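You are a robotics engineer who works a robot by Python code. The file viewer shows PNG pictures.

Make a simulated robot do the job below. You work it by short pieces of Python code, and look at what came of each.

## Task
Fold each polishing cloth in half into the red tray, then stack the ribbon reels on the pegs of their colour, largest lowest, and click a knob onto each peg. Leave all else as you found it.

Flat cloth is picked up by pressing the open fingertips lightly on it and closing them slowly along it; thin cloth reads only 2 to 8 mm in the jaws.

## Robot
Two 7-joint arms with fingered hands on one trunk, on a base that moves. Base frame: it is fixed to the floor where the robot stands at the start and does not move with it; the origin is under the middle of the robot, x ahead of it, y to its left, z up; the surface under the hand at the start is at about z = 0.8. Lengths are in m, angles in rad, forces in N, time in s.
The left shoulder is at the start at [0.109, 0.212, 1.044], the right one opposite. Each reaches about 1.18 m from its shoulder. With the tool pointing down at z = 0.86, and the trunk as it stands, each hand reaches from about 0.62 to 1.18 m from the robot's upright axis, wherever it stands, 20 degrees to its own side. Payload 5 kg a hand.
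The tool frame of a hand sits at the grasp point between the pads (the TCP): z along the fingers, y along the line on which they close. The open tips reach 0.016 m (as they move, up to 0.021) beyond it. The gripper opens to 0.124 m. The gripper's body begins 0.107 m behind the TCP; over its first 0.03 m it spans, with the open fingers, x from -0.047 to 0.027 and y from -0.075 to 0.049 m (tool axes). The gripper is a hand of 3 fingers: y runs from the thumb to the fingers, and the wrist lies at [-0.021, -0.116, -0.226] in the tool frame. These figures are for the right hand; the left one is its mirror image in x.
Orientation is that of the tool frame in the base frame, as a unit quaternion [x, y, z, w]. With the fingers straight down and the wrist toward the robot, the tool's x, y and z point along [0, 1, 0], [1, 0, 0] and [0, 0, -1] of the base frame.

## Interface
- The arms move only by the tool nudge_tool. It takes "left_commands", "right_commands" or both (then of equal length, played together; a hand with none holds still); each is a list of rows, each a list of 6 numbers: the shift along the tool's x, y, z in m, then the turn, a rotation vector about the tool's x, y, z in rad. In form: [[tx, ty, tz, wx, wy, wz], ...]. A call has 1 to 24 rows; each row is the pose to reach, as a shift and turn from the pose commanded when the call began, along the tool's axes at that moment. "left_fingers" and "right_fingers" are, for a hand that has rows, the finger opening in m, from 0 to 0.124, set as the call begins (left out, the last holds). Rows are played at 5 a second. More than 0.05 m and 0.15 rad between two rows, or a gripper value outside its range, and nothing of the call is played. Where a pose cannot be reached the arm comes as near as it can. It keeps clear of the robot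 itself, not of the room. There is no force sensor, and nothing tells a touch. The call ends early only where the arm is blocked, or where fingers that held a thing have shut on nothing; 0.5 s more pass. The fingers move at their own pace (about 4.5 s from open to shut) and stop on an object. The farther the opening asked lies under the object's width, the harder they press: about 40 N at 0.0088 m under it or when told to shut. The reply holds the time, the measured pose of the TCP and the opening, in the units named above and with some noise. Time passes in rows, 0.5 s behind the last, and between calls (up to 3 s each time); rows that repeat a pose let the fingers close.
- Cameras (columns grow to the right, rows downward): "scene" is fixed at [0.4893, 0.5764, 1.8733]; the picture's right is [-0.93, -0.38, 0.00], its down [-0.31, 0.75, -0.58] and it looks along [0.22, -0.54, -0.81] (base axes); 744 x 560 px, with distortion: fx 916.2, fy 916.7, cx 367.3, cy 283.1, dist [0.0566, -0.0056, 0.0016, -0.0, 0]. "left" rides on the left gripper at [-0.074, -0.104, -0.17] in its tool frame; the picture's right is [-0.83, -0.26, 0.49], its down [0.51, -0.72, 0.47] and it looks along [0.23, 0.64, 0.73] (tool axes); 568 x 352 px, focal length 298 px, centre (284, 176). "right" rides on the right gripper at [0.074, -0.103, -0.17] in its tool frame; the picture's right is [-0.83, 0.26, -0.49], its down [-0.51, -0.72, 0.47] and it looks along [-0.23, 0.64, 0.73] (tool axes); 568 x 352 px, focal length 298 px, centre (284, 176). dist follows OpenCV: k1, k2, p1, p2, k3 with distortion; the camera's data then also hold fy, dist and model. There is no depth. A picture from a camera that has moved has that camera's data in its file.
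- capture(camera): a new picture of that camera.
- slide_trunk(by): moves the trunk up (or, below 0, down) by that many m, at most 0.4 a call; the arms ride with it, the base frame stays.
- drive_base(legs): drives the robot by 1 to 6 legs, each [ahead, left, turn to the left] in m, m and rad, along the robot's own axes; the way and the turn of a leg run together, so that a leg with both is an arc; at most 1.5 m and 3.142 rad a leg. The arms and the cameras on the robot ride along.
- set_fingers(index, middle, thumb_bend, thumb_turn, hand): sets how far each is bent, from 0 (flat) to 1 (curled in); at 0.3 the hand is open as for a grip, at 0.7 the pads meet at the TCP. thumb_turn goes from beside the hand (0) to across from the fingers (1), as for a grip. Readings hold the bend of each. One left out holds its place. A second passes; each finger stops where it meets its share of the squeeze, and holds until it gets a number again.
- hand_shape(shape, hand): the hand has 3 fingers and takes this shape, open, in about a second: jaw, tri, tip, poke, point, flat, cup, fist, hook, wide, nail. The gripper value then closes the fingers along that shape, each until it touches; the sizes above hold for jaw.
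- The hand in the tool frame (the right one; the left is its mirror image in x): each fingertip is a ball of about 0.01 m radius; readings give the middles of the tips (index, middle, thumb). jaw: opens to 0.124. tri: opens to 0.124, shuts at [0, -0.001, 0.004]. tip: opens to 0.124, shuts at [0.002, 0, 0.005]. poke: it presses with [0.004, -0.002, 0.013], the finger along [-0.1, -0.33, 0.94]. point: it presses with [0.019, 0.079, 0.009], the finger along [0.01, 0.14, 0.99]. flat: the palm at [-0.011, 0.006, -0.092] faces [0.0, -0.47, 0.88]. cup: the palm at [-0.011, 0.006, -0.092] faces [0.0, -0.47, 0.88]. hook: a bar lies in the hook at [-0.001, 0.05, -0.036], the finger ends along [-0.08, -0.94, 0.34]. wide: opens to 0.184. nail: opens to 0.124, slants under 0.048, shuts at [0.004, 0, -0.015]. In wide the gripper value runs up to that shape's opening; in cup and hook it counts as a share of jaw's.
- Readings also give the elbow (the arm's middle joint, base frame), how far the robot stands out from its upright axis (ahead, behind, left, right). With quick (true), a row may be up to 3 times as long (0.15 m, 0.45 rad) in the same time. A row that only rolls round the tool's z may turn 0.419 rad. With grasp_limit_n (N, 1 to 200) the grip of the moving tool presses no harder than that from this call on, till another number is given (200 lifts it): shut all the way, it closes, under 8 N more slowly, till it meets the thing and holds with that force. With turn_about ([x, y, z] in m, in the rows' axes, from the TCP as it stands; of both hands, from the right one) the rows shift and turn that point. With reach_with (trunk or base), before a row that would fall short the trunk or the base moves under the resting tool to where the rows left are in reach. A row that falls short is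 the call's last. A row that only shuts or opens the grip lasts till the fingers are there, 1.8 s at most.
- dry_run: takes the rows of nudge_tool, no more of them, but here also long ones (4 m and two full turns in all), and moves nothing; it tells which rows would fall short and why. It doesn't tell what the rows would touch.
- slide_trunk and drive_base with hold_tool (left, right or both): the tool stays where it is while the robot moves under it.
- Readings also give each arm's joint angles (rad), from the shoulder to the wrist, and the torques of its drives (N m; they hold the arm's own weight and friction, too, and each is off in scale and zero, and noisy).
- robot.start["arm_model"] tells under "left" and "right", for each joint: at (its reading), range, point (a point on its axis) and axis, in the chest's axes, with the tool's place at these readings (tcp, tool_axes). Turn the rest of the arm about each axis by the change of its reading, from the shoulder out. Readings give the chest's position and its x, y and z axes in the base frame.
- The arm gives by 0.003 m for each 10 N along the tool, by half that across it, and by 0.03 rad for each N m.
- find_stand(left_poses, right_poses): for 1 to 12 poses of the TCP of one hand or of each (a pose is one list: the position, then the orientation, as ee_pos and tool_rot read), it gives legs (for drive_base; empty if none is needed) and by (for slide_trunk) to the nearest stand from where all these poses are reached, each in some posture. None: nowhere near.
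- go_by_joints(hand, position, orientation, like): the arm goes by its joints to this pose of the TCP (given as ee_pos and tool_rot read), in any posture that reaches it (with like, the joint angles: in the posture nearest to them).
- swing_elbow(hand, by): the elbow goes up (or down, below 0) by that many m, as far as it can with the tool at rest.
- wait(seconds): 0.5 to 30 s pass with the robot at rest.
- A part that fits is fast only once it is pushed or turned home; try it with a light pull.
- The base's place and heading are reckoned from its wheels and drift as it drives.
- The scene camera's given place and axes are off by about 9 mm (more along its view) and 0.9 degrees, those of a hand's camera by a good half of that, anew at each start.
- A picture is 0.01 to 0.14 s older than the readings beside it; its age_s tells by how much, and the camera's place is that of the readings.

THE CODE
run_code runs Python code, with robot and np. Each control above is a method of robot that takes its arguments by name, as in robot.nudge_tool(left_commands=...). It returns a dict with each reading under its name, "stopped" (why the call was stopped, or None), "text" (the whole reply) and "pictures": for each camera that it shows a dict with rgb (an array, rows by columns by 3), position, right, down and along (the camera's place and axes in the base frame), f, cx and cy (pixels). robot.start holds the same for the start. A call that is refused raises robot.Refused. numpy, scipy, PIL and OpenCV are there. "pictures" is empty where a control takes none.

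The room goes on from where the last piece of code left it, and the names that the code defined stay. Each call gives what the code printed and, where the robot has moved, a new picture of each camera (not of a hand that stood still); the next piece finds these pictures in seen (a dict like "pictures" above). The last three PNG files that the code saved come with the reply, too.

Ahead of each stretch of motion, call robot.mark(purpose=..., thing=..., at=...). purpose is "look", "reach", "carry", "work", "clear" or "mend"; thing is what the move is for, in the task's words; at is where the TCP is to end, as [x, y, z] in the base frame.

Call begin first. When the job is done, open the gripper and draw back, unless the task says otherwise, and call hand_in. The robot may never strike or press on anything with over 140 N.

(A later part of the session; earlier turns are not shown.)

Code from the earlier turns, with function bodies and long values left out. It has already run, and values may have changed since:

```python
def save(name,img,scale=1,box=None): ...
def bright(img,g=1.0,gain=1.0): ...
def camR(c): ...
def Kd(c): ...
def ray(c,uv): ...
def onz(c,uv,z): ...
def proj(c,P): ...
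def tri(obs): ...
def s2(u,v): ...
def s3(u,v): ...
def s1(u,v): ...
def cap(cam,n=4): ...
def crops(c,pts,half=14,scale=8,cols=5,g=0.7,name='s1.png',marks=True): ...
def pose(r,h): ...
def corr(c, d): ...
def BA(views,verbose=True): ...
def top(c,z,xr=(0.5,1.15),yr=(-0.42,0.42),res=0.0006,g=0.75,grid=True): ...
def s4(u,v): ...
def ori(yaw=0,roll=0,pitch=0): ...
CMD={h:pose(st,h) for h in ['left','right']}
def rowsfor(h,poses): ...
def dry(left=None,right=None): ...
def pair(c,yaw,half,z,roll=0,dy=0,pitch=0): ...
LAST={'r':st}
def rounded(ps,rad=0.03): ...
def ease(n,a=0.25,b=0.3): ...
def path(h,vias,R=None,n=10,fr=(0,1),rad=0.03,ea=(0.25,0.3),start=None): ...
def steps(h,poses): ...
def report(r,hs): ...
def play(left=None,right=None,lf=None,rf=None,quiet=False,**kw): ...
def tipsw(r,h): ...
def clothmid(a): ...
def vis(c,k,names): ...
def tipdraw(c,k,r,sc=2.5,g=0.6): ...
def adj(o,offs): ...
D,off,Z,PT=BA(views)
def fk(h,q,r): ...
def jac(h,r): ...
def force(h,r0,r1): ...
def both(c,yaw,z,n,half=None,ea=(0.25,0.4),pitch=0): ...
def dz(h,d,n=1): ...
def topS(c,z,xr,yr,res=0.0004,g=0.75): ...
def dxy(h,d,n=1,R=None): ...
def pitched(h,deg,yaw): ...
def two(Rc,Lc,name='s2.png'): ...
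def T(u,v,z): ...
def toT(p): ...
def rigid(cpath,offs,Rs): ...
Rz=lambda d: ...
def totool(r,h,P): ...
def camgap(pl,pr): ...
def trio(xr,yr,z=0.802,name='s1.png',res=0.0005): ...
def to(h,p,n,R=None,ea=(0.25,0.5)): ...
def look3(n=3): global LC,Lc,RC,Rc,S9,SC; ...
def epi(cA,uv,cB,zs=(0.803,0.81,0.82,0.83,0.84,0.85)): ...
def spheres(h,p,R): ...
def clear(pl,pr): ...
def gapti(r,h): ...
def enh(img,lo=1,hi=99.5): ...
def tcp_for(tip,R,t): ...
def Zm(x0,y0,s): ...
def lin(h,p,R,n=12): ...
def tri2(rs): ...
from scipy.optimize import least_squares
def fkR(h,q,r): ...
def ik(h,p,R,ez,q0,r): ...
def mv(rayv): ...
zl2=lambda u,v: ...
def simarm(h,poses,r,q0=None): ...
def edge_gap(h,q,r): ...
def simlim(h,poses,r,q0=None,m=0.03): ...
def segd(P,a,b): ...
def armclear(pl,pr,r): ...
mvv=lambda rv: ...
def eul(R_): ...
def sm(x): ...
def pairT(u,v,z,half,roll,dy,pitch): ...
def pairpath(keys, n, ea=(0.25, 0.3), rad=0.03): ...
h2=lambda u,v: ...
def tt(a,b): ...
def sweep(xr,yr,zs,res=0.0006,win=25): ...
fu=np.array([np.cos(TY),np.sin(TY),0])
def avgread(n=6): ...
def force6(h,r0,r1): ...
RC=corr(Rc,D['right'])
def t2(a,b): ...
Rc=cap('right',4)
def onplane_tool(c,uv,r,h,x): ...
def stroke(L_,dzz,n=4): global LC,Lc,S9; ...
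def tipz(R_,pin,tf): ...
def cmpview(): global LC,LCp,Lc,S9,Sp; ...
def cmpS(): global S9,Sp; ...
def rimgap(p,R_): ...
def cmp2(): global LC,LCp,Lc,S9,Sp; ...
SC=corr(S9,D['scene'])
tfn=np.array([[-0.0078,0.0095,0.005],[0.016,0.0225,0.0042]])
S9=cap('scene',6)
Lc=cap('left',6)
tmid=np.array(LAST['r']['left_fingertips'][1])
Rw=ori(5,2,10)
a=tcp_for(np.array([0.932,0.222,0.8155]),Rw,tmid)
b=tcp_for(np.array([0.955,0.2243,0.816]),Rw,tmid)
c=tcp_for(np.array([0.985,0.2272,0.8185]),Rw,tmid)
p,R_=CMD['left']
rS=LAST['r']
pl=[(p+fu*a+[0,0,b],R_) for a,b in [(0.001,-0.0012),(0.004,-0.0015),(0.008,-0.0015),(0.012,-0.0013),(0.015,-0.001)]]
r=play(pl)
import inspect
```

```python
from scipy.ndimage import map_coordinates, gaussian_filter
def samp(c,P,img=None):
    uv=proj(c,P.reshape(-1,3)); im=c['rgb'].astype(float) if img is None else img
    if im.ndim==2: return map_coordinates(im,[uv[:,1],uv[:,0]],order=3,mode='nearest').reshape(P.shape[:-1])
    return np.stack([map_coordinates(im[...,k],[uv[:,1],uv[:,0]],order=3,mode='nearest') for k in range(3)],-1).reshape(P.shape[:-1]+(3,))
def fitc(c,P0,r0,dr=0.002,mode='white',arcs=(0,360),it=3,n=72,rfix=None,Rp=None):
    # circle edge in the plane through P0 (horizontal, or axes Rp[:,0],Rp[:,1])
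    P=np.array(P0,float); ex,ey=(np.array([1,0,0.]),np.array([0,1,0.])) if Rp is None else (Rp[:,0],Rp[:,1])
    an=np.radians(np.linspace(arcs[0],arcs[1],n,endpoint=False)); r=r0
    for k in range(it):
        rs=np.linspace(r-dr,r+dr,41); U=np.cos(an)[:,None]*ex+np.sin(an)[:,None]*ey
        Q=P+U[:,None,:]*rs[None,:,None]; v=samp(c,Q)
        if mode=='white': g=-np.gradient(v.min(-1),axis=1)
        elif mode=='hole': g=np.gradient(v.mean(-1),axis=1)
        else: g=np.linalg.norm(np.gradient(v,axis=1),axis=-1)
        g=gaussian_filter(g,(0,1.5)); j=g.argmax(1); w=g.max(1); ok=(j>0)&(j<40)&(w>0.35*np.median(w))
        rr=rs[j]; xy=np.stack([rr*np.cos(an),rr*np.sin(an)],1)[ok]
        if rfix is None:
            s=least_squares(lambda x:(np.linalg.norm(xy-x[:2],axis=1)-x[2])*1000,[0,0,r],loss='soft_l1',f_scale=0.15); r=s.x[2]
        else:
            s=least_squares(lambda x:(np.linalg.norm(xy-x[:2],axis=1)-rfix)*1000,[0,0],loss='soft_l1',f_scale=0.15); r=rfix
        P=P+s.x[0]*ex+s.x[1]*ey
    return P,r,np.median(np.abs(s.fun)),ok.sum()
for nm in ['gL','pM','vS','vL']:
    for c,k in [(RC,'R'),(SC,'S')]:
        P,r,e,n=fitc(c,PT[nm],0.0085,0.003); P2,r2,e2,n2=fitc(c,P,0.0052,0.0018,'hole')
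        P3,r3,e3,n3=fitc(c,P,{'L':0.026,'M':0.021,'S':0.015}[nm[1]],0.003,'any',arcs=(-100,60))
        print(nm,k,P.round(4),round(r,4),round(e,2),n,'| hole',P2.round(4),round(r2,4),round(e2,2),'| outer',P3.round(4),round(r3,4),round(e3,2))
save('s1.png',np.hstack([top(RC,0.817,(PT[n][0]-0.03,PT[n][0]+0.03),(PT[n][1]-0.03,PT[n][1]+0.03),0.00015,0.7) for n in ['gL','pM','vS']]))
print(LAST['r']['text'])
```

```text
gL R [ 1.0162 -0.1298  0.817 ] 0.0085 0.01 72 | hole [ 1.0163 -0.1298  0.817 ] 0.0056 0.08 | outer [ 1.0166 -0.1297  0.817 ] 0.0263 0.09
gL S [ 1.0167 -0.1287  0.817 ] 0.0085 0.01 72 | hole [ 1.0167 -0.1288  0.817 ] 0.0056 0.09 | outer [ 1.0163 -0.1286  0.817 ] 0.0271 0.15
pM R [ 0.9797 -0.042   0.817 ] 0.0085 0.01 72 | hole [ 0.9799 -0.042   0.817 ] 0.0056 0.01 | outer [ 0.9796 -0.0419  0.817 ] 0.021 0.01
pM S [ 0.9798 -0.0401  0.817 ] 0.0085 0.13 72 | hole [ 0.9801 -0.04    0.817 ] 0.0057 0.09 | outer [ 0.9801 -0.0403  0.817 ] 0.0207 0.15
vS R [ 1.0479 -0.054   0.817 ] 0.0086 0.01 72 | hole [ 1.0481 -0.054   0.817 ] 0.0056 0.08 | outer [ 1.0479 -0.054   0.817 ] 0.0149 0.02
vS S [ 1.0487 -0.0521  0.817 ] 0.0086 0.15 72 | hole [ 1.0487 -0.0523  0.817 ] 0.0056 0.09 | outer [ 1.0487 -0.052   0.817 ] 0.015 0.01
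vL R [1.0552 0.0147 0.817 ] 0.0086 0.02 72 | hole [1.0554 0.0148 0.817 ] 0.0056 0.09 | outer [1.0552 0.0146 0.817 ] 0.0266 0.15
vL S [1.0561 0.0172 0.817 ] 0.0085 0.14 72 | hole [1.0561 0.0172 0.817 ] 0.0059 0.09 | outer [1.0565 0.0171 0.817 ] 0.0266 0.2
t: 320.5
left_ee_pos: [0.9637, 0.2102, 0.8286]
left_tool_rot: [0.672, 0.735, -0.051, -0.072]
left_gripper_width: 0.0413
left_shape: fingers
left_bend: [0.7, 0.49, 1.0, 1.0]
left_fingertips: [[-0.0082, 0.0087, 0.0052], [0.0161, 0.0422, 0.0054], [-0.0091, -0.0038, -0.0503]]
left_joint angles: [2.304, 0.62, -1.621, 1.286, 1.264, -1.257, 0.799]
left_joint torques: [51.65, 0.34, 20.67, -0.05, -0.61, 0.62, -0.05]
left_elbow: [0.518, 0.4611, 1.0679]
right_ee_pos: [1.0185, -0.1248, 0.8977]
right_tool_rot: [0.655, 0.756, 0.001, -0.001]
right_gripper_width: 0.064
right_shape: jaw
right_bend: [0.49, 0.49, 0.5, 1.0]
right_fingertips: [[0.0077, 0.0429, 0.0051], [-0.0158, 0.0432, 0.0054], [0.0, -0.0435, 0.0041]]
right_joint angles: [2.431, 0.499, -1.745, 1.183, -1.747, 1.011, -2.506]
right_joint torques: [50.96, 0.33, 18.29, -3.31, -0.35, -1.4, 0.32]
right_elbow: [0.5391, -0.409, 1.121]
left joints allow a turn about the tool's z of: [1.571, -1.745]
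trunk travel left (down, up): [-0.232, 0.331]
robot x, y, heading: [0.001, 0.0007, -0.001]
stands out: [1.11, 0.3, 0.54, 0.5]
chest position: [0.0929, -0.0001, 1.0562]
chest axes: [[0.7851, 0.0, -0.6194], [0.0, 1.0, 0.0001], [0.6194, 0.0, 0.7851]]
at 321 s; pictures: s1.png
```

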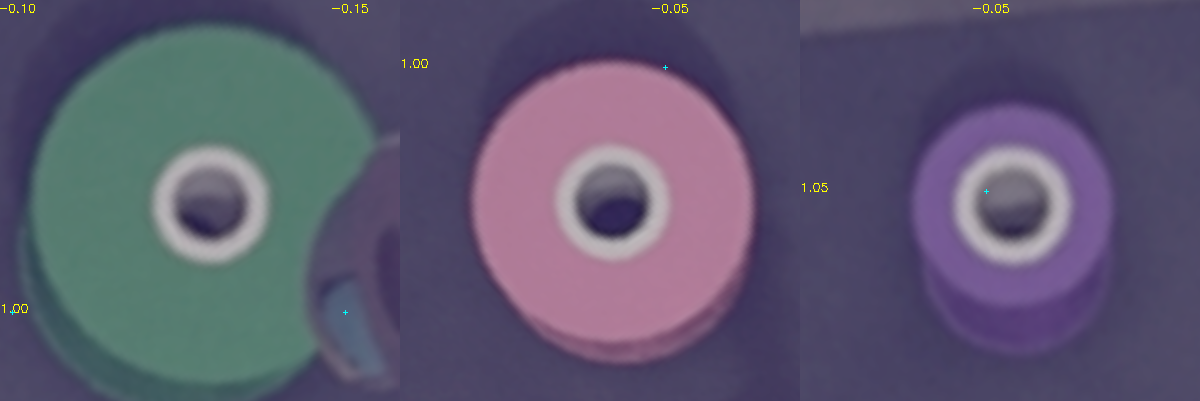

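```python
MEAS={'gL':[(dict(Rc),fitc(RC,PT['gL'],0.0085,0.003)[0])]}
Rg=CMD['right'][1]
gl=np.array([1.0163,-0.1297,0.813]); tg=gl-Rg@np.array([-0.004,0.001,0]); print(tg)
pr=path('right',[[tg[0],tg[1],0.86],tg],n=9,ea=(0.25,0.5))
pl=path('left',[[0.963,0.2095,0.905],[0.85,0.29,0.93]],ori(5,0,0),n=9,fr=(0.35,1),rad=0.03)
print(steps('right',pr),steps('left',pl),clear(pl,pr),dry(pl,pr))
r=LAST['r']; print([edge_gap('left',q,r) for q in simlim('left',pl,r)])
robot.mark(purpose='reach',thing='large green ribbon reel',at=list(map(float,tg)))
r=play(pl,pr,rf=0.066)
look3(4); two(Rc,Lc,'s2.png'); save('s1.png',top(SC,0.817,(0.78,1.13),(-0.36,0.36),0.0005,0.8))
P,rr,e,n=fitc(RC,[1.0163,-0.1297,0.817],0.0085,0.003); print(P,rr,e,n)
MEAS['gL'].append((dict(Rc),P))
obs=[(corr(c,D['right']),proj(corr(c,D['right']),P)) for c,P in MEAS['gL']]; print(tri(obs))
```

```text
[ 1.0148 -0.1259  0.813 ]
(np.float64(0.014592202283860675), 1.925929944387236e-33) (np.float64(0.031212285926471982), 0.04091264603348545) (np.float64(0.1498), 1, 0, 0) every row is in reach
left fingertips at the last pose, as now bent (base frame): [[0.86, 0.284, 0.925], [0.891, 0.311, 0.925], [0.847, 0.283, 0.98]]
right fingertips at the last pose, as now bent (base frame): [[1.057, -0.11, 0.808], [1.061, -0.134, 0.808], [0.973, -0.13, 0.809]]
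[np.float64(0.276), np.float64(0.291), np.float64(0.311), np.float64(0.326), np.float64(0.331), np.float64(0.336), np.float64(0.339), np.float64(0.342), np.float64(0.342)]
t 322.8 stopped None
left pos [0.8506 0.2907 0.93  ] err mm [0.6 0.7 0. ] rot err [ 0.    -0.003  0.003] w 0.0413
   tips [[-0.0082, 0.0087, 0.0052], [0.0161, 0.0422, 0.0054], [-0.0091, -0.0038, -0.0503]] bend [0.7, 0.49, 1.0, 1.0] tq [39.77, -3.02, 21.23, -1.33, -0.73, 0.69, -0.07]
right pos [ 1.0158 -0.1243  0.8132] err mm [1.  1.6 0.2] rot err [0.003 0.    0.003] w 0.064
   tips [[0.0077, 0.0429, 0.0051], [-0.0158, 0.0432, 0.0054], [0.0, -0.0435, 0.0041]] bend [0.49, 0.49, 0.5, 1.0] tq [52.07, 1.02, 18.46, -2.01, -0.51, -1.18, 0.37]
[ 1.0151 -0.1297  0.817 ] 0.008471209580859245 0.0057119154722685625 72
(array([ 1.0178, -0.131 ,  0.8131]), [np.float64(0.00017803653236357687), np.float64(0.00017803653236358772)])
at 323 s; pictures: scene, right, left, s2.png, s1.png
```

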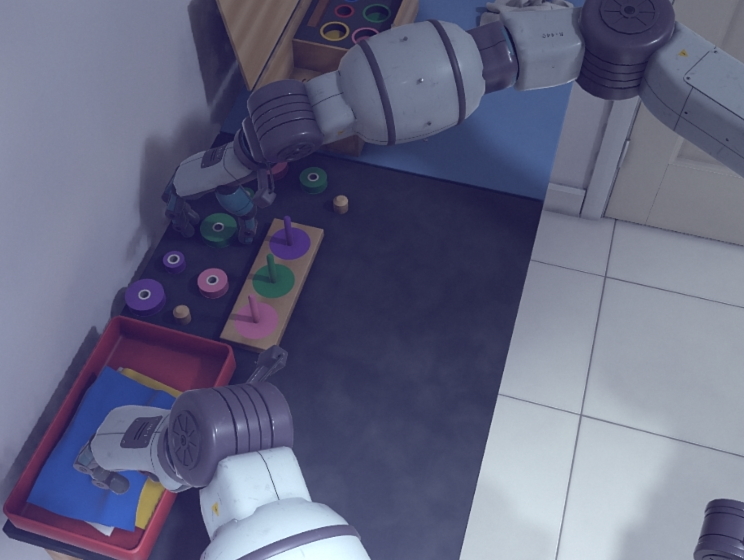

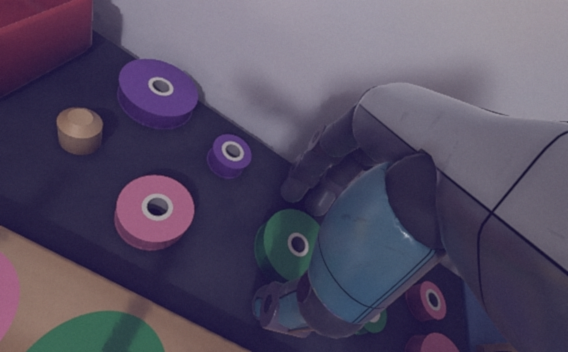

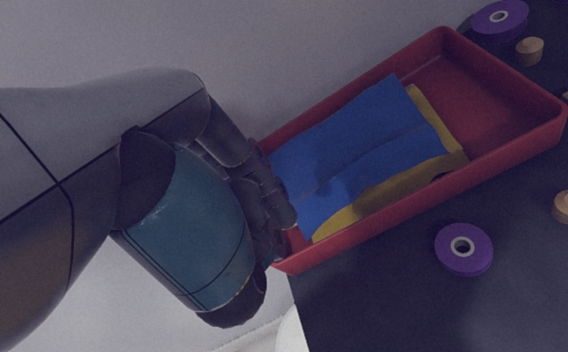

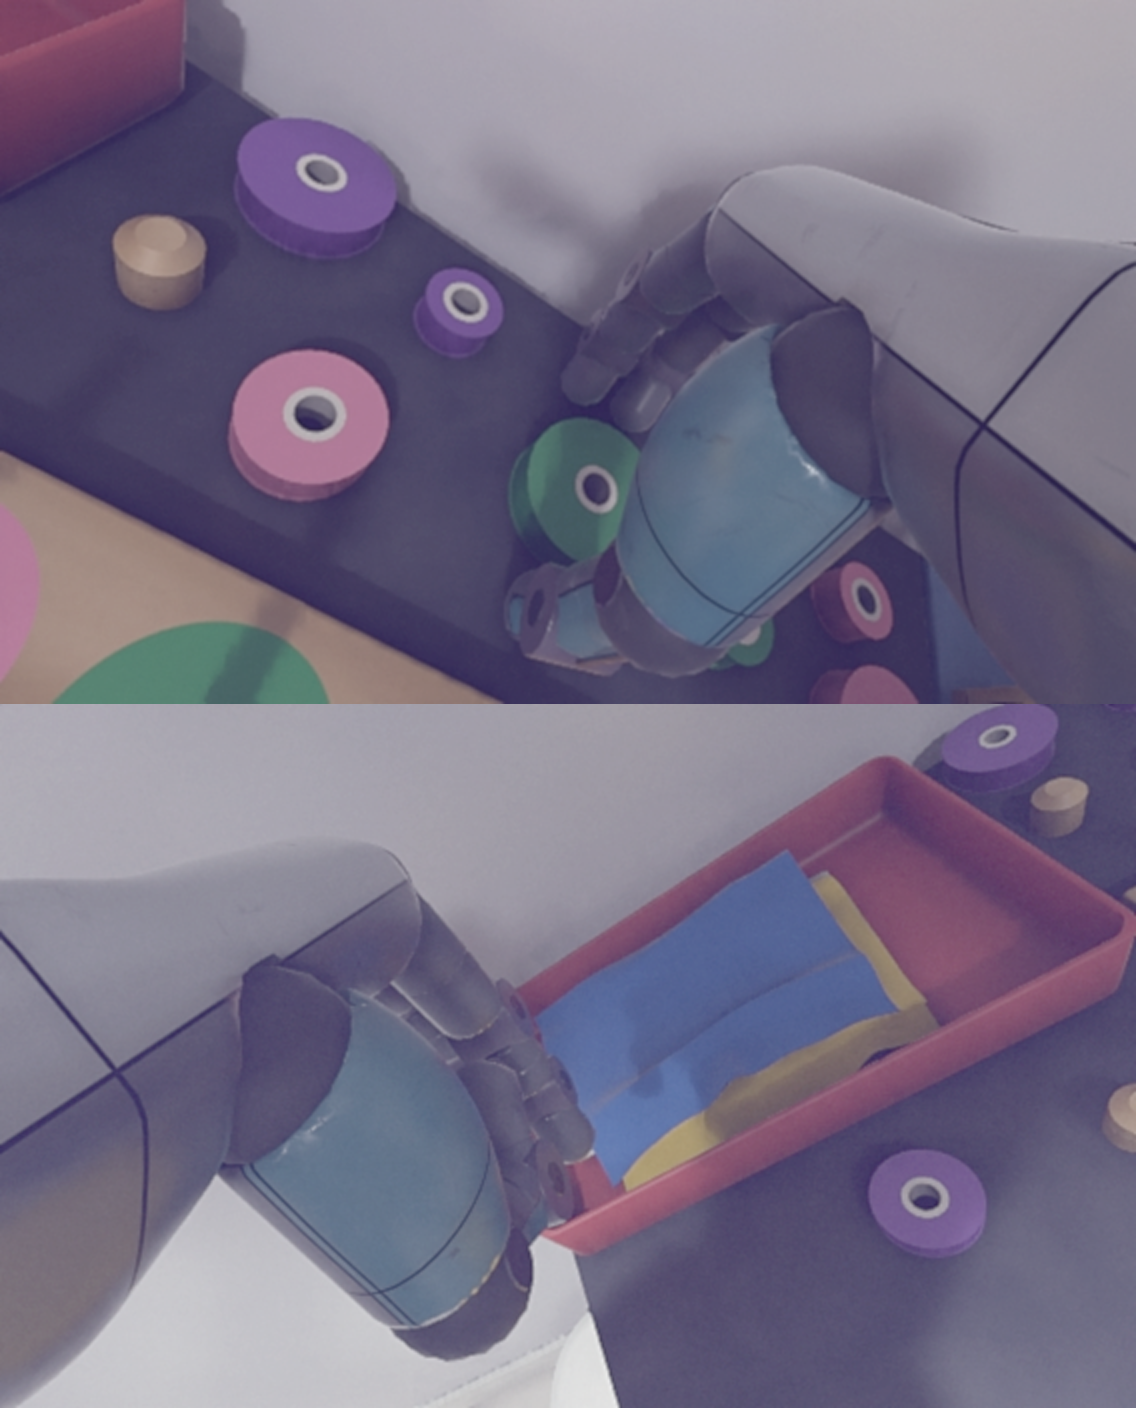

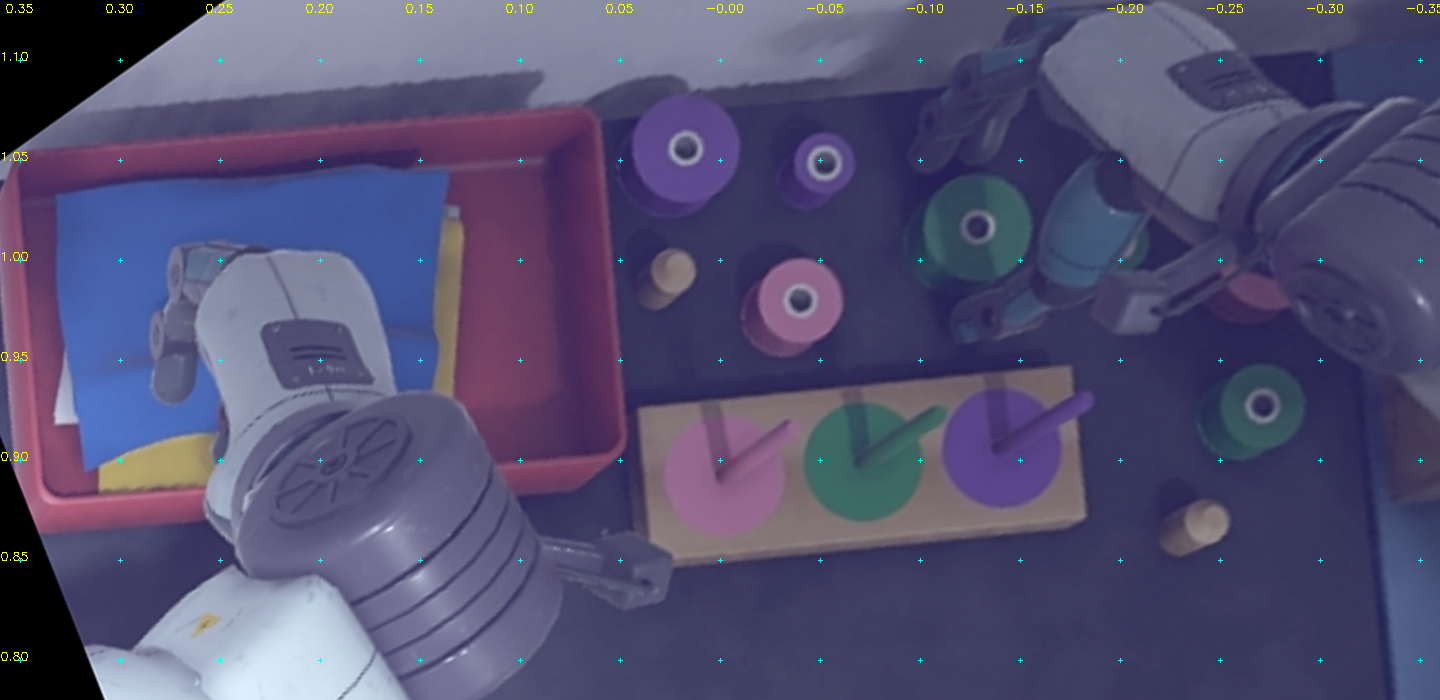

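```python
robot.mark(purpose='reach',thing='large green ribbon reel',at=list(map(float,CMD['right'][0])))
r=play(None,[CMD['right']],rf=0.0,grasp_limit_n=8)
r=robot.hand_shape(shape='jaw',hand='left'); LAST['r']=r; report(r,['left','right'])
look3(4); save('s2.png',bright(Rc['rgb'],0.7),5,(200,150,400,350))
P,rr,e,n=fitc(RC,[1.0163,-0.1297,0.817],0.0085,0.003); print(P,rr,e,n)
P,rr,e,n=fitc(SC,[1.0163,-0.1297,0.817],0.0085,0.003); print(P,rr,e,n)
print(Rc['spread'],Rc['reading'].keys())
```

```text
t 324.5 stopped None
right pos [ 1.0159 -0.1242  0.8132] err mm [1.1 1.7 0.2] rot err [0.003 0.    0.003] w 0.0452
   tips [[0.0087, 0.0288, 0.0056], [-0.0159, 0.0324, 0.005], [-0.0002, -0.0337, 0.0021]] bend [0.58, 0.55, 0.55, 1.0] tq [51.59, 0.66, 18.73, -2.36, -0.42, -1.22, 0.35]
t 325.4 stopped None
left pos [0.8504 0.2909 0.93  ] err mm [0.4 0.9 0. ] rot err [ 0.001 -0.001  0.003] w 0.1201
   tips [[-0.009, 0.0712, 0.0038], [0.0158, 0.0712, 0.0046], [-0.0015, -0.0678, 0.003]] bend [0.3, 0.3, 0.32, 0.97] tq [40.06, -1.88, 21.84, -0.83, -0.81, 0.78, -0.03]
right pos [ 1.0159 -0.1242  0.8133] err mm [1.1 1.7 0.3] rot err [0.003 0.    0.003] w 0.0449
   tips [[0.0087, 0.0288, 0.0056], [-0.0159, 0.0324, 0.005], [0.0002, -0.0335, 0.004]] bend [0.58, 0.55, 0.56, 1.0] tq [51.61, 0.84, 18.71, -2.3, -0.47, -1.26, 0.38]
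[ 1.0146 -0.131   0.817 ] 0.008482235025327092 0.00927270413166384 72
[ 1.0161 -0.1303  0.817 ] 0.008547086418150697 0.14480242113365255 72
[0. 0. 0.] dict_keys(['stopped', 'text', 'taken'])
at 325 s; pictures: scene, right, left, s2.png
```

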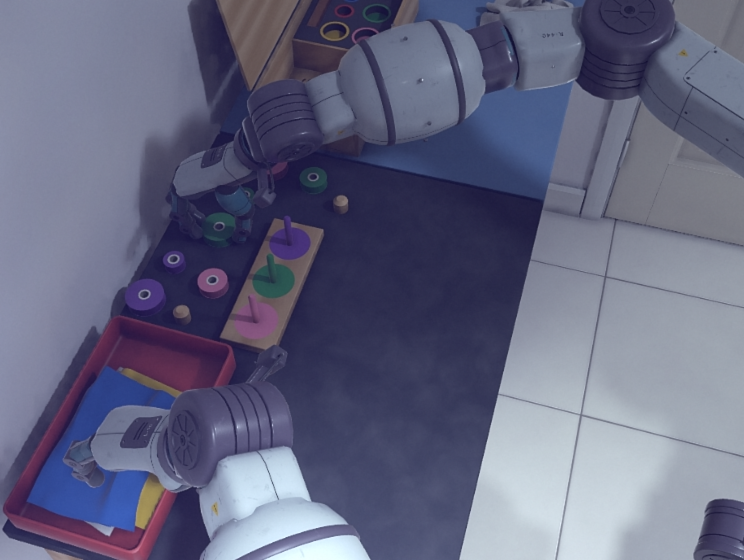

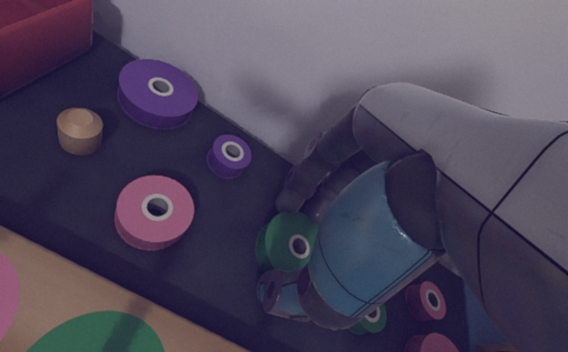

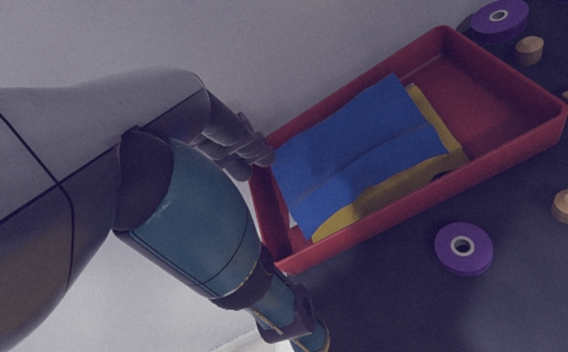

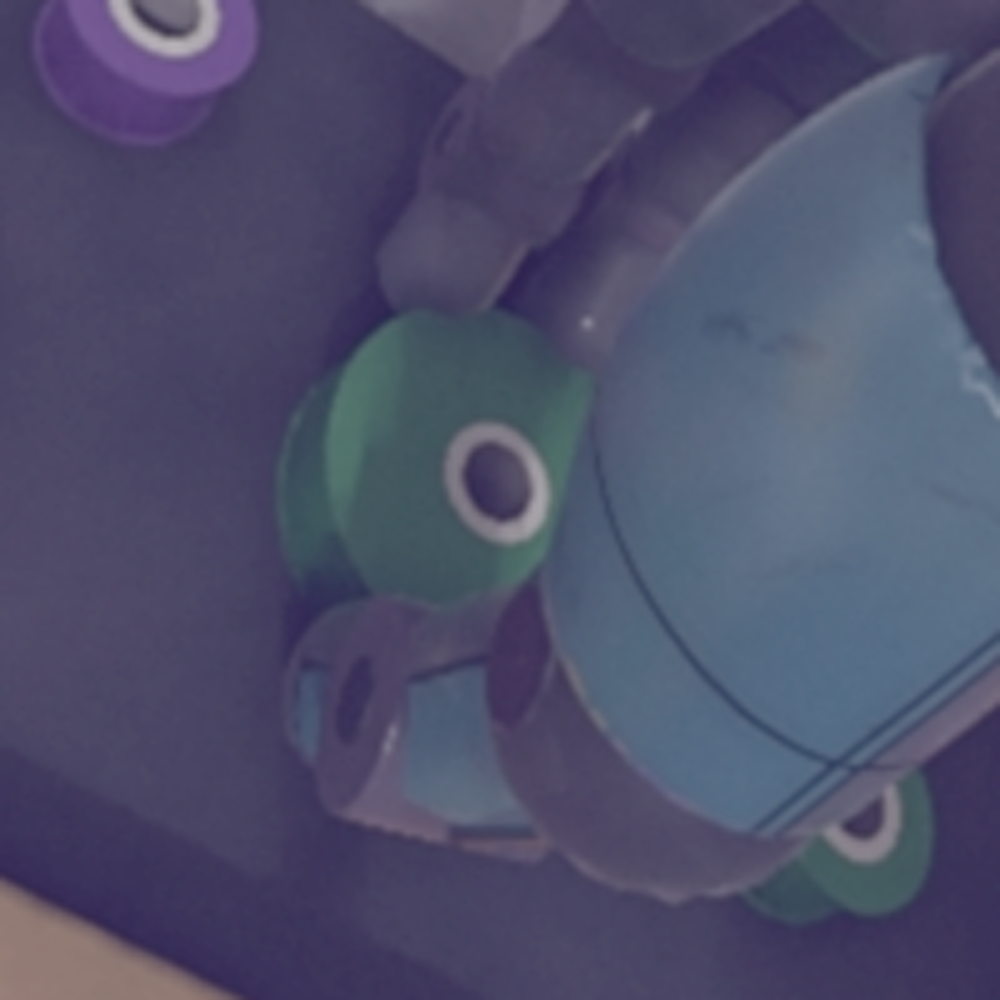

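```python
def circum(t):
    t=np.array(t)[:,:2]; A=2*(t[1:]-t[0]); b=(t[1:]**2).sum(1)-(t[0]**2).sum(); c=np.linalg.solve(A,b); return c,np.linalg.norm(t[0]-c)
print(circum(LAST['r']['right_fingertips']))
def camtool(c,h):
    # tool pose that belongs to a hand picture (from the camera's told place)
    return None
p,R=pose(LAST['r'],'right'); print(R.T@(Rc['position']-p), R.T@camR(Rc))
G0=dict(Rc); G0r=LAST['r']
tg=np.array([0.9005,-0.0655,0.8975]); p0=CMD['right'][0]
pr=path('right',[[p0[0],p0[1],0.905],[0.94,-0.0865,0.903],tg],n=12,rad=0.035,ea=(0.3,0.4))
print(steps('right',pr),clear([CMD['left']]*12,pr),dry(None,pr)); print(np.array([q[0] for q in pr]).round(3))
robot.mark(purpose='carry',thing='large green ribbon reel',at=[0.9005,-0.0655,0.832])
r=play(None,pr)
look3(6); save('s2.png',bright(Rc['rgb'],0.7),2.5); save('s1.png',top(SC,0.817,(0.8,1.05),(-0.25,0.1),0.0003,0.8))
```

```text
(array([-0.0082, -0.0006]), np.float64(0.03392069421587115))
[ 0.0737 -0.1035 -0.171 ] [[-0.8292 -0.5086 -0.2318]
 [ 0.2625 -0.7205  0.6418]
 [-0.4934  0.4714  0.731 ]]
(np.float64(0.02590597130726063), 0.0) (np.float64(0.1785), 11, 0, 0) every row is in reach
right fingertips at the last pose, as now bent (base frame): [[0.929, -0.051, 0.892], [0.937, -0.075, 0.892], [0.868, -0.069, 0.893]]
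[[ 1.015 -0.126  0.818]
 [ 1.015 -0.126  0.83 ]
 [ 1.015 -0.126  0.848]
 [ 1.015 -0.126  0.873]
 [ 1.007 -0.122  0.896]
 [ 0.985 -0.11   0.904]
 [ 0.962 -0.098  0.904]
 [ 0.941 -0.087  0.902]
 [ 0.924 -0.078  0.901]
 [ 0.912 -0.071  0.899]
 [ 0.904 -0.067  0.898]
 [ 0.9   -0.066  0.898]]
t 328.3 stopped None
right pos [ 0.902  -0.065   0.8968] err mm [ 1.5  0.5 -0.7] rot err [ 0.002 -0.001  0.003] w 0.0449
   tips [[0.0087, 0.0288, 0.0056], [-0.0159, 0.0324, 0.005], [0.0002, -0.0335, 0.004]] bend [0.58, 0.55, 0.56, 1.0] tq [46.49, -1.31, 20.85, -4.0, -0.69, -0.92, 0.3]
at 328 s; pictures: scene, right, left, s2.png, s1.png
```

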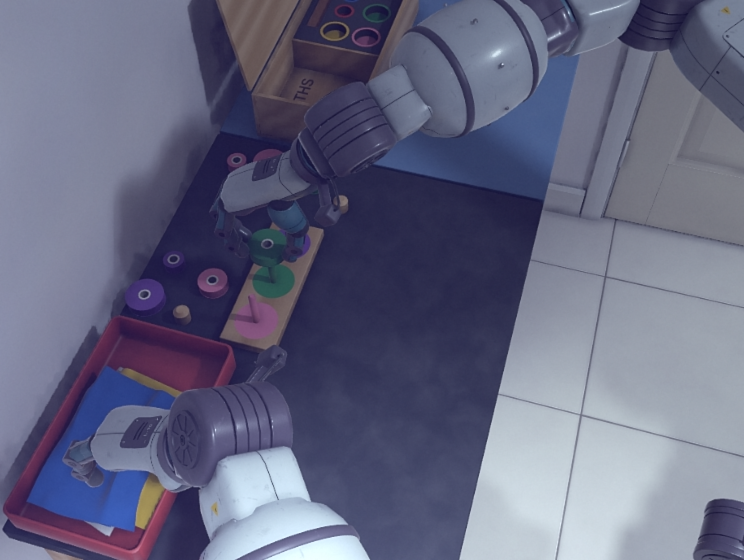

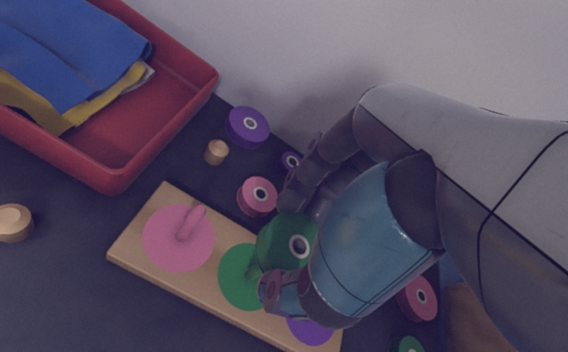

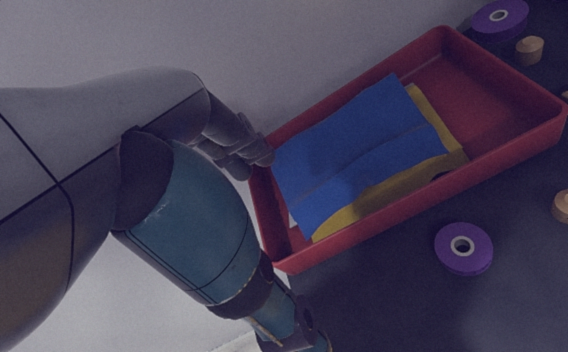

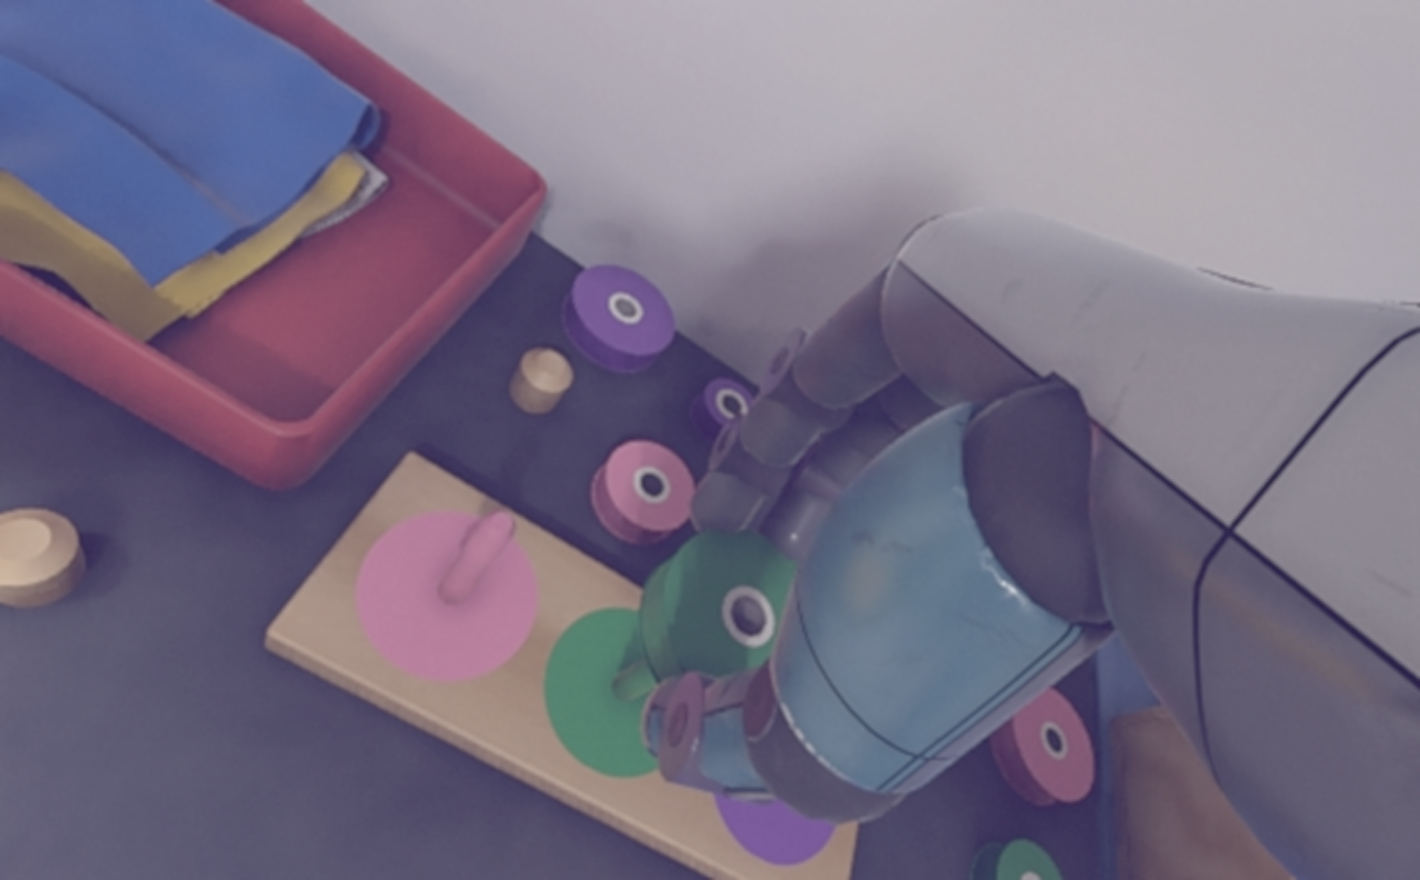

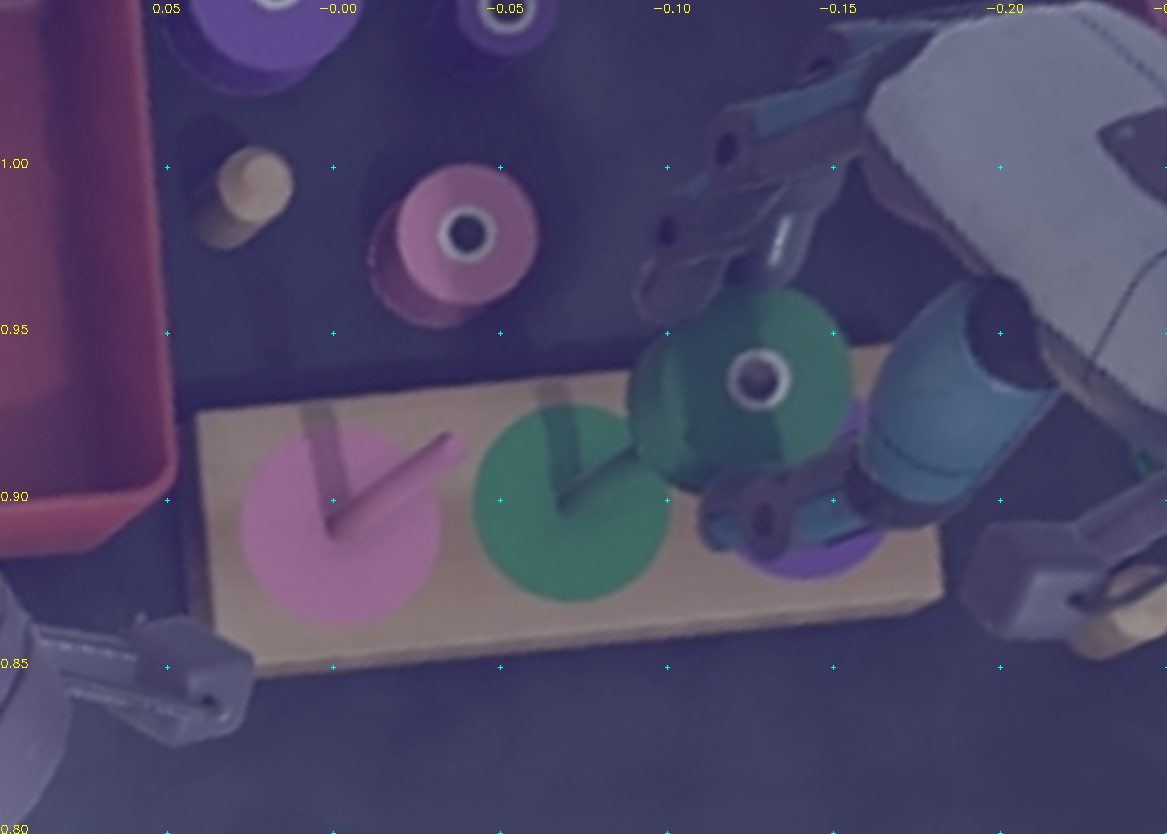

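```python
H1=dict(Rc); H1S=dict(S9); H1r=LAST['r']
dzz=0.8968-0.8132
for zb in [0.8176]:
    for nm,arc in [('Pp0',(60,330)),('Pg0',(40,230)),('Pv0',(130,240))]:
        a=fitc(SC,[PT[nm][0],PT[nm][1],zb],0.03,0.003,'any',arcs=arc); print(nm,'S',a[0].round(4),round(a[1],4),round(a[2],2),a[3])
for zb in [0.8176,0.8145]:
    for nm,arc in [('Pp0',(30,320)),('Pg0',(30,200)),('Pv0',(150,230))]:
        a=fitc(RC,[PT[nm][0],PT[nm][1]-0.002,zb],0.03,0.004,'any',arcs=arc); print(nm,'R',a[0].round(4),round(a[1],4),round(a[2],2),a[3])
a=fitc(SC,[0.901,-0.073,0.817+dzz],0.0085,0.003); print('hub S',a)
for zt in [0.817,0.8139]:
    a=fitc(RC,[0.901,-0.073,zt+dzz],0.0085,0.003); print('hub R',a)
for nm in ['pM','vL','pL']:
    for z in [0.817,0.814]:
        a=fitc(RC,[PT[nm][0],PT[nm][1]-0.002,z],0.0085,0.003); print(nm,a[0].round(4),round(a[1],4))
# peg tops from earlier pictures
save('s1.png',np.hstack([top(RC,0.8145,(0.85,0.95),(-0.12,0.04),0.00015,0.7)]))
save('s2.png',bright(Rc['rgb'],0.7),10,(160,190,270,300))
```

```text
Pp0 S [ 0.8922 -0.0017  0.8176] 0.0299 0.15 68
Pg0 S [ 0.899  -0.0711  0.8176] 0.0298 0.0 72
Pv0 S [ 0.9054 -0.1405  0.8176] 0.0294 0.14 70
Pp0 R [ 0.8923 -0.002   0.8176] 0.0298 0.01 72
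Pg0 R [ 0.8992 -0.0709  0.8176] 0.0295 0.01 72
Pv0 R [ 0.9063 -0.1395  0.8176] 0.0298 0.01 72
Pp0 R [ 0.8936 -0.0019  0.8145] 0.0302 0.01 72
Pg0 R [ 0.9005 -0.0716  0.8145] 0.0298 0.01 72
Pv0 R [ 0.9077 -0.1412  0.8145] 0.0301 0.01 72
hub S (array([ 0.901 , -0.0717,  0.9006]), np.float64(0.008429147177229425), np.float64(0.1450622775190447), np.int64(72))
hub R (array([ 0.9003, -0.0716,  0.9006]), np.float64(0.008452116390972082), np.float64(0.001851150704688942), np.int64(72))
hub R (array([ 0.9023, -0.0728,  0.8975]), np.float64(0.008608444969916718), np.float64(0.001851082109239309), np.int64(72))
pM [ 0.9796 -0.0399  0.817 ] 0.0085
pM [ 0.9819 -0.0403  0.814 ] 0.0086
vL [1.0554 0.017  0.817 ] 0.0088
vL [1.0586 0.0173 0.814 ] 0.0089
pL [ 1.0017 -0.2731  0.817 ] 0.0086
pL [ 1.0042 -0.2763  0.814 ] 0.0087
at 328 s; pictures: s1.png, s2.png
```

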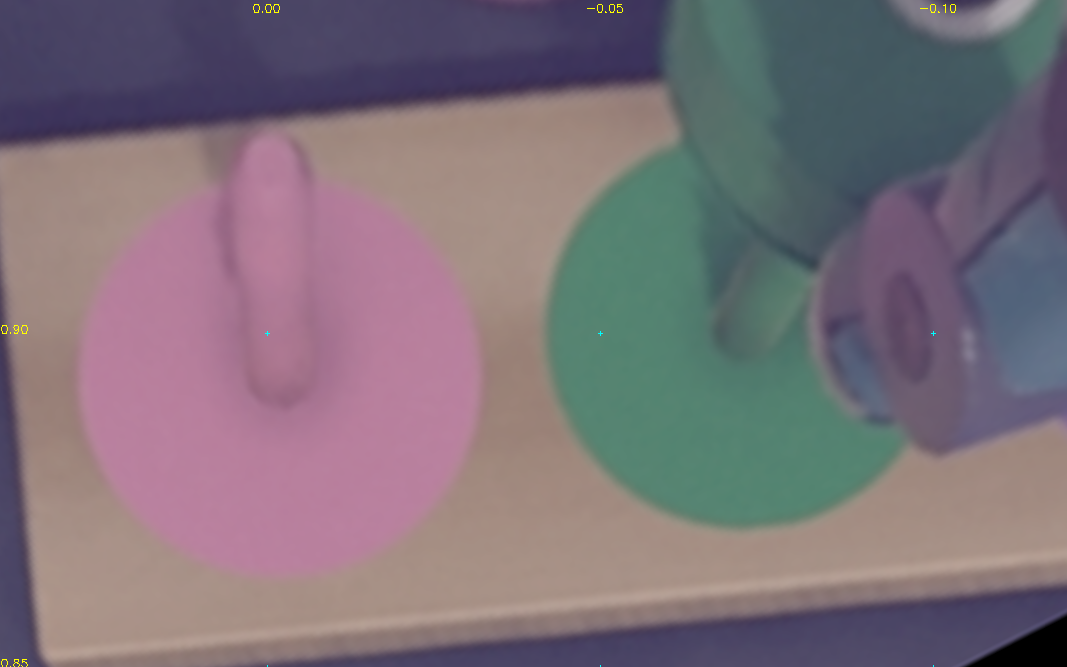

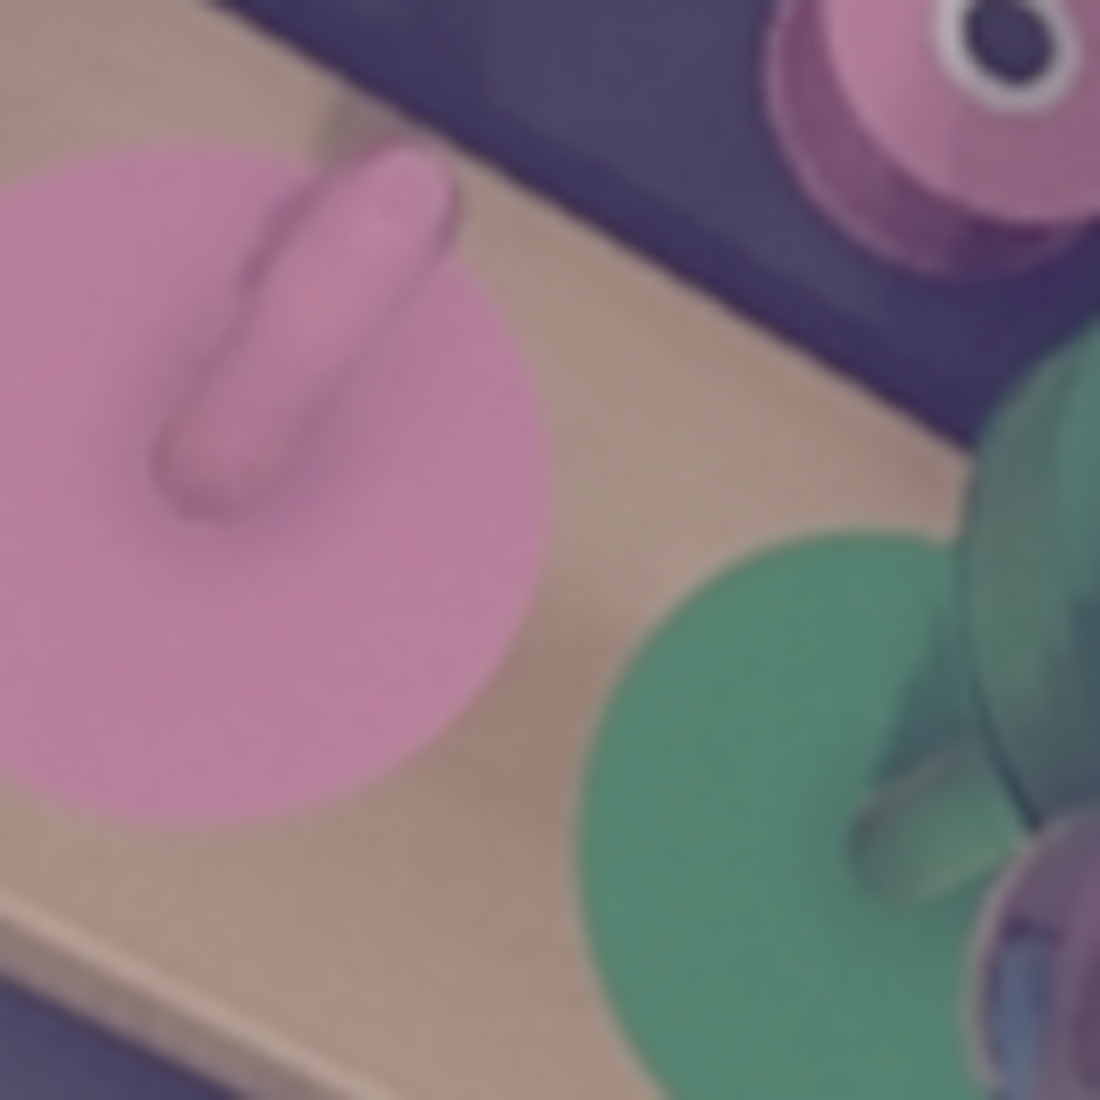

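```python
def hubtool(h,r,guess,ztool,n=3):
    c=cap(h,n); C=corr(c,D[h]); p,R=pose(r,h)
    a=fitc(C,p+R@np.array([guess[0],guess[1],ztool]),0.0085,0.003,Rp=R)
    return R.T@(a[0]-p),a[1],a[2],a[3],c
h0=hubtool('right',H1r,(-0.008,0),-0.0007); print(h0[:4])
p0,R0_=CMD['right']; c_=np.array([-0.0014,0.0004,0])
pr=[(p0+c_+[0,0,-d],R0_) for d in [0.002,0.005,0.008,0.0115,0.015]]
r=play(None,pr)
h1=hubtool('right',r,(-0.008,0),-0.0007); print(h1[:4], force('right',H1r,r).round(1))
S_=corr(cap('scene',3),D['scene']); print(fitc(S_,[0.9,-0.071,0.817+r['right_ee_pos'][2]-0.8132],0.0085,0.003))
save('s2.png',np.hstack([bright(h0[4]['rgb'],0.7)[190:310,230:350],bright(h1[4]['rgb'],0.7)[190:310,230:350]]),6)
```

```text
(array([-0.0078, -0.0008, -0.0007]), np.float64(0.00861455565152207), np.float64(0.014779038060419754), np.int64(72))
t 329.5 stopped None
right pos [ 0.9005 -0.0642  0.8823] err mm [ 1.4  0.9 -0.2] rot err [ 0.002 -0.001  0.003] w 0.0449
   tips [[0.0087, 0.0288, 0.0056], [-0.0159, 0.0324, 0.005], [0.0002, -0.0335, 0.004]] bend [0.58, 0.55, 0.56, 1.0] tq [45.7, 0.25, 20.69, -3.24, -0.77, -1.06, 0.35]
(array([-0.0078, -0.0007, -0.0007]), np.float64(0.008602040988718671), np.float64(0.006270835941561692), np.int64(72)) [-0.2  0.4  0.6]
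(array([ 0.8996, -0.071 ,  0.8861]), np.float64(0.008469122835987728), np.float64(0.13951816310882498), np.int64(72))
at 330 s; pictures: scene, right, s2.png
```

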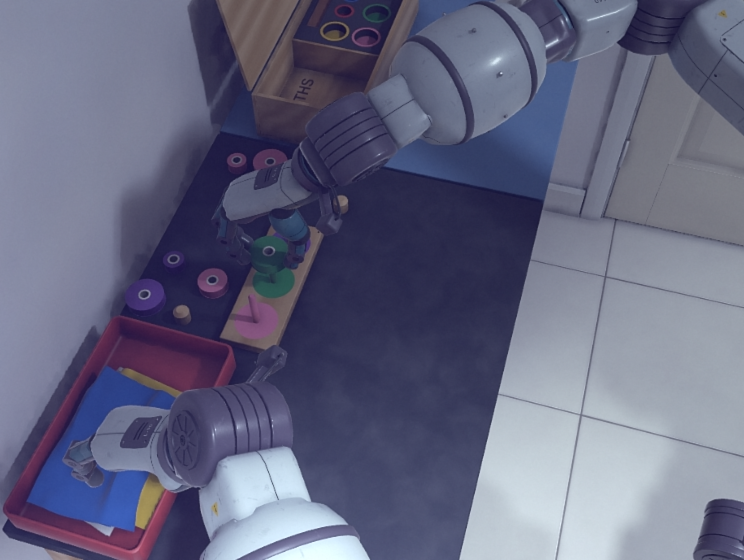

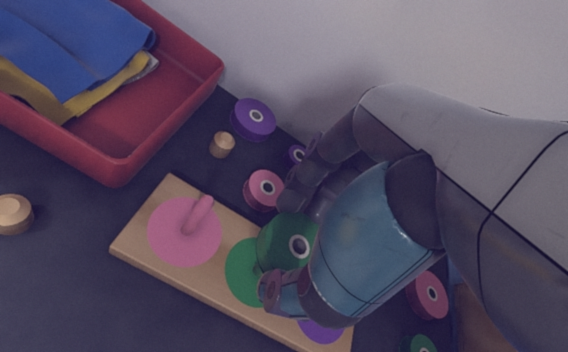

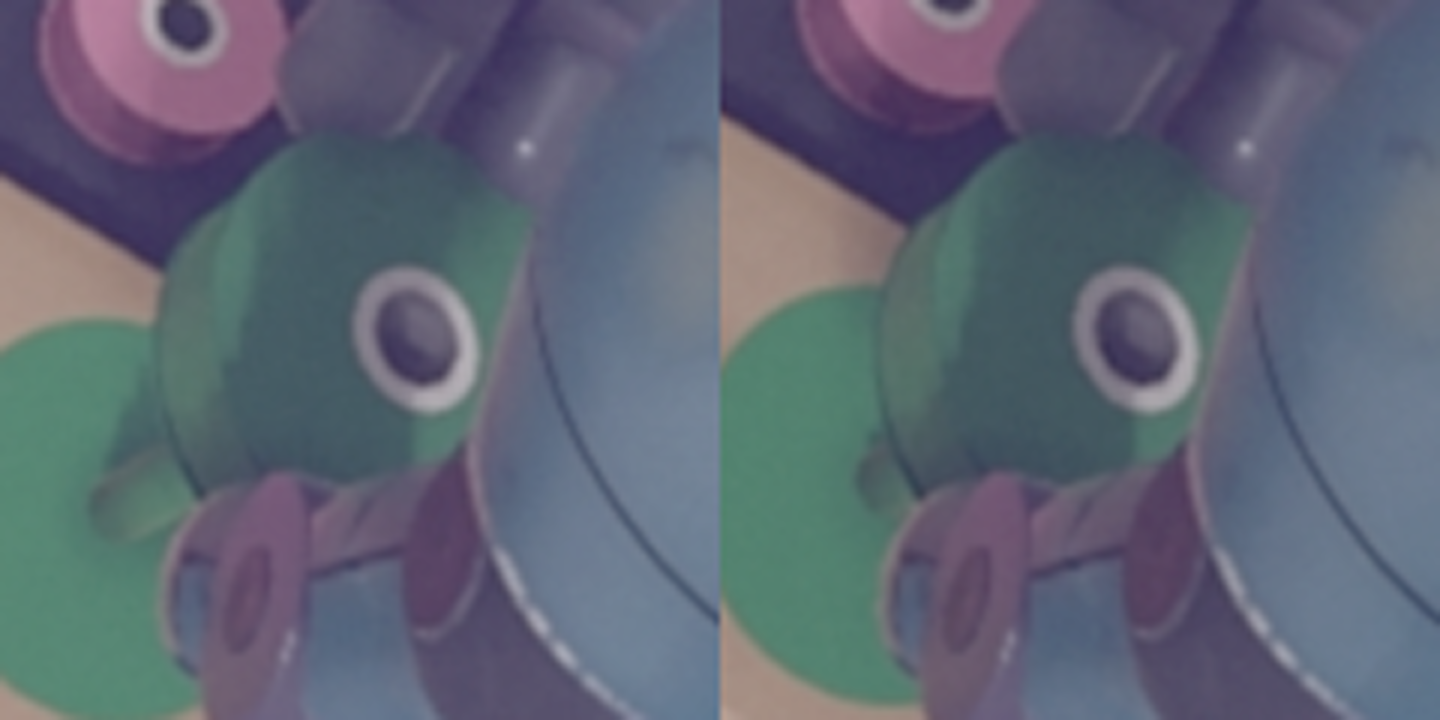

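```python
rA=r
p0,R0_=CMD['right']
pr=to('right',[p0[0],p0[1],0.8315],6,ea=(0.25,0.5))
r=play(None,pr)
h1=hubtool('right',r,(-0.008,0),-0.0007); print(h1[:4], force('right',rA,r).round(1))
S0=robot.start['pictures']['scene']
save('s1.png',bright(S0['rgb'],0.8),4,(190,0,450,230))
save('s2.png',bright(H1S['rgb'],0.8),4,(190,0,450,230))
```

```text
t 331.2 stopped None
right pos [ 0.9002 -0.064   0.8314] err mm [ 1.1  1.1 -0.1] rot err [ 0.004 -0.001  0.003] w 0.0449
   tips [[0.0087, 0.0288, 0.0056], [-0.0159, 0.0324, 0.005], [0.0002, -0.0335, 0.004]] bend [0.58, 0.55, 0.56, 1.0] tq [46.51, 0.71, 20.53, -2.62, -0.84, -0.83, 0.38]
(array([-0.0078, -0.0006, -0.0007]), np.float64(0.008638996483838163), np.float64(0.015712319517160317), np.int64(57)) [ 1.3  0.9 -1.1]
at 331 s; pictures: scene, right, s1.png, s2.png
```

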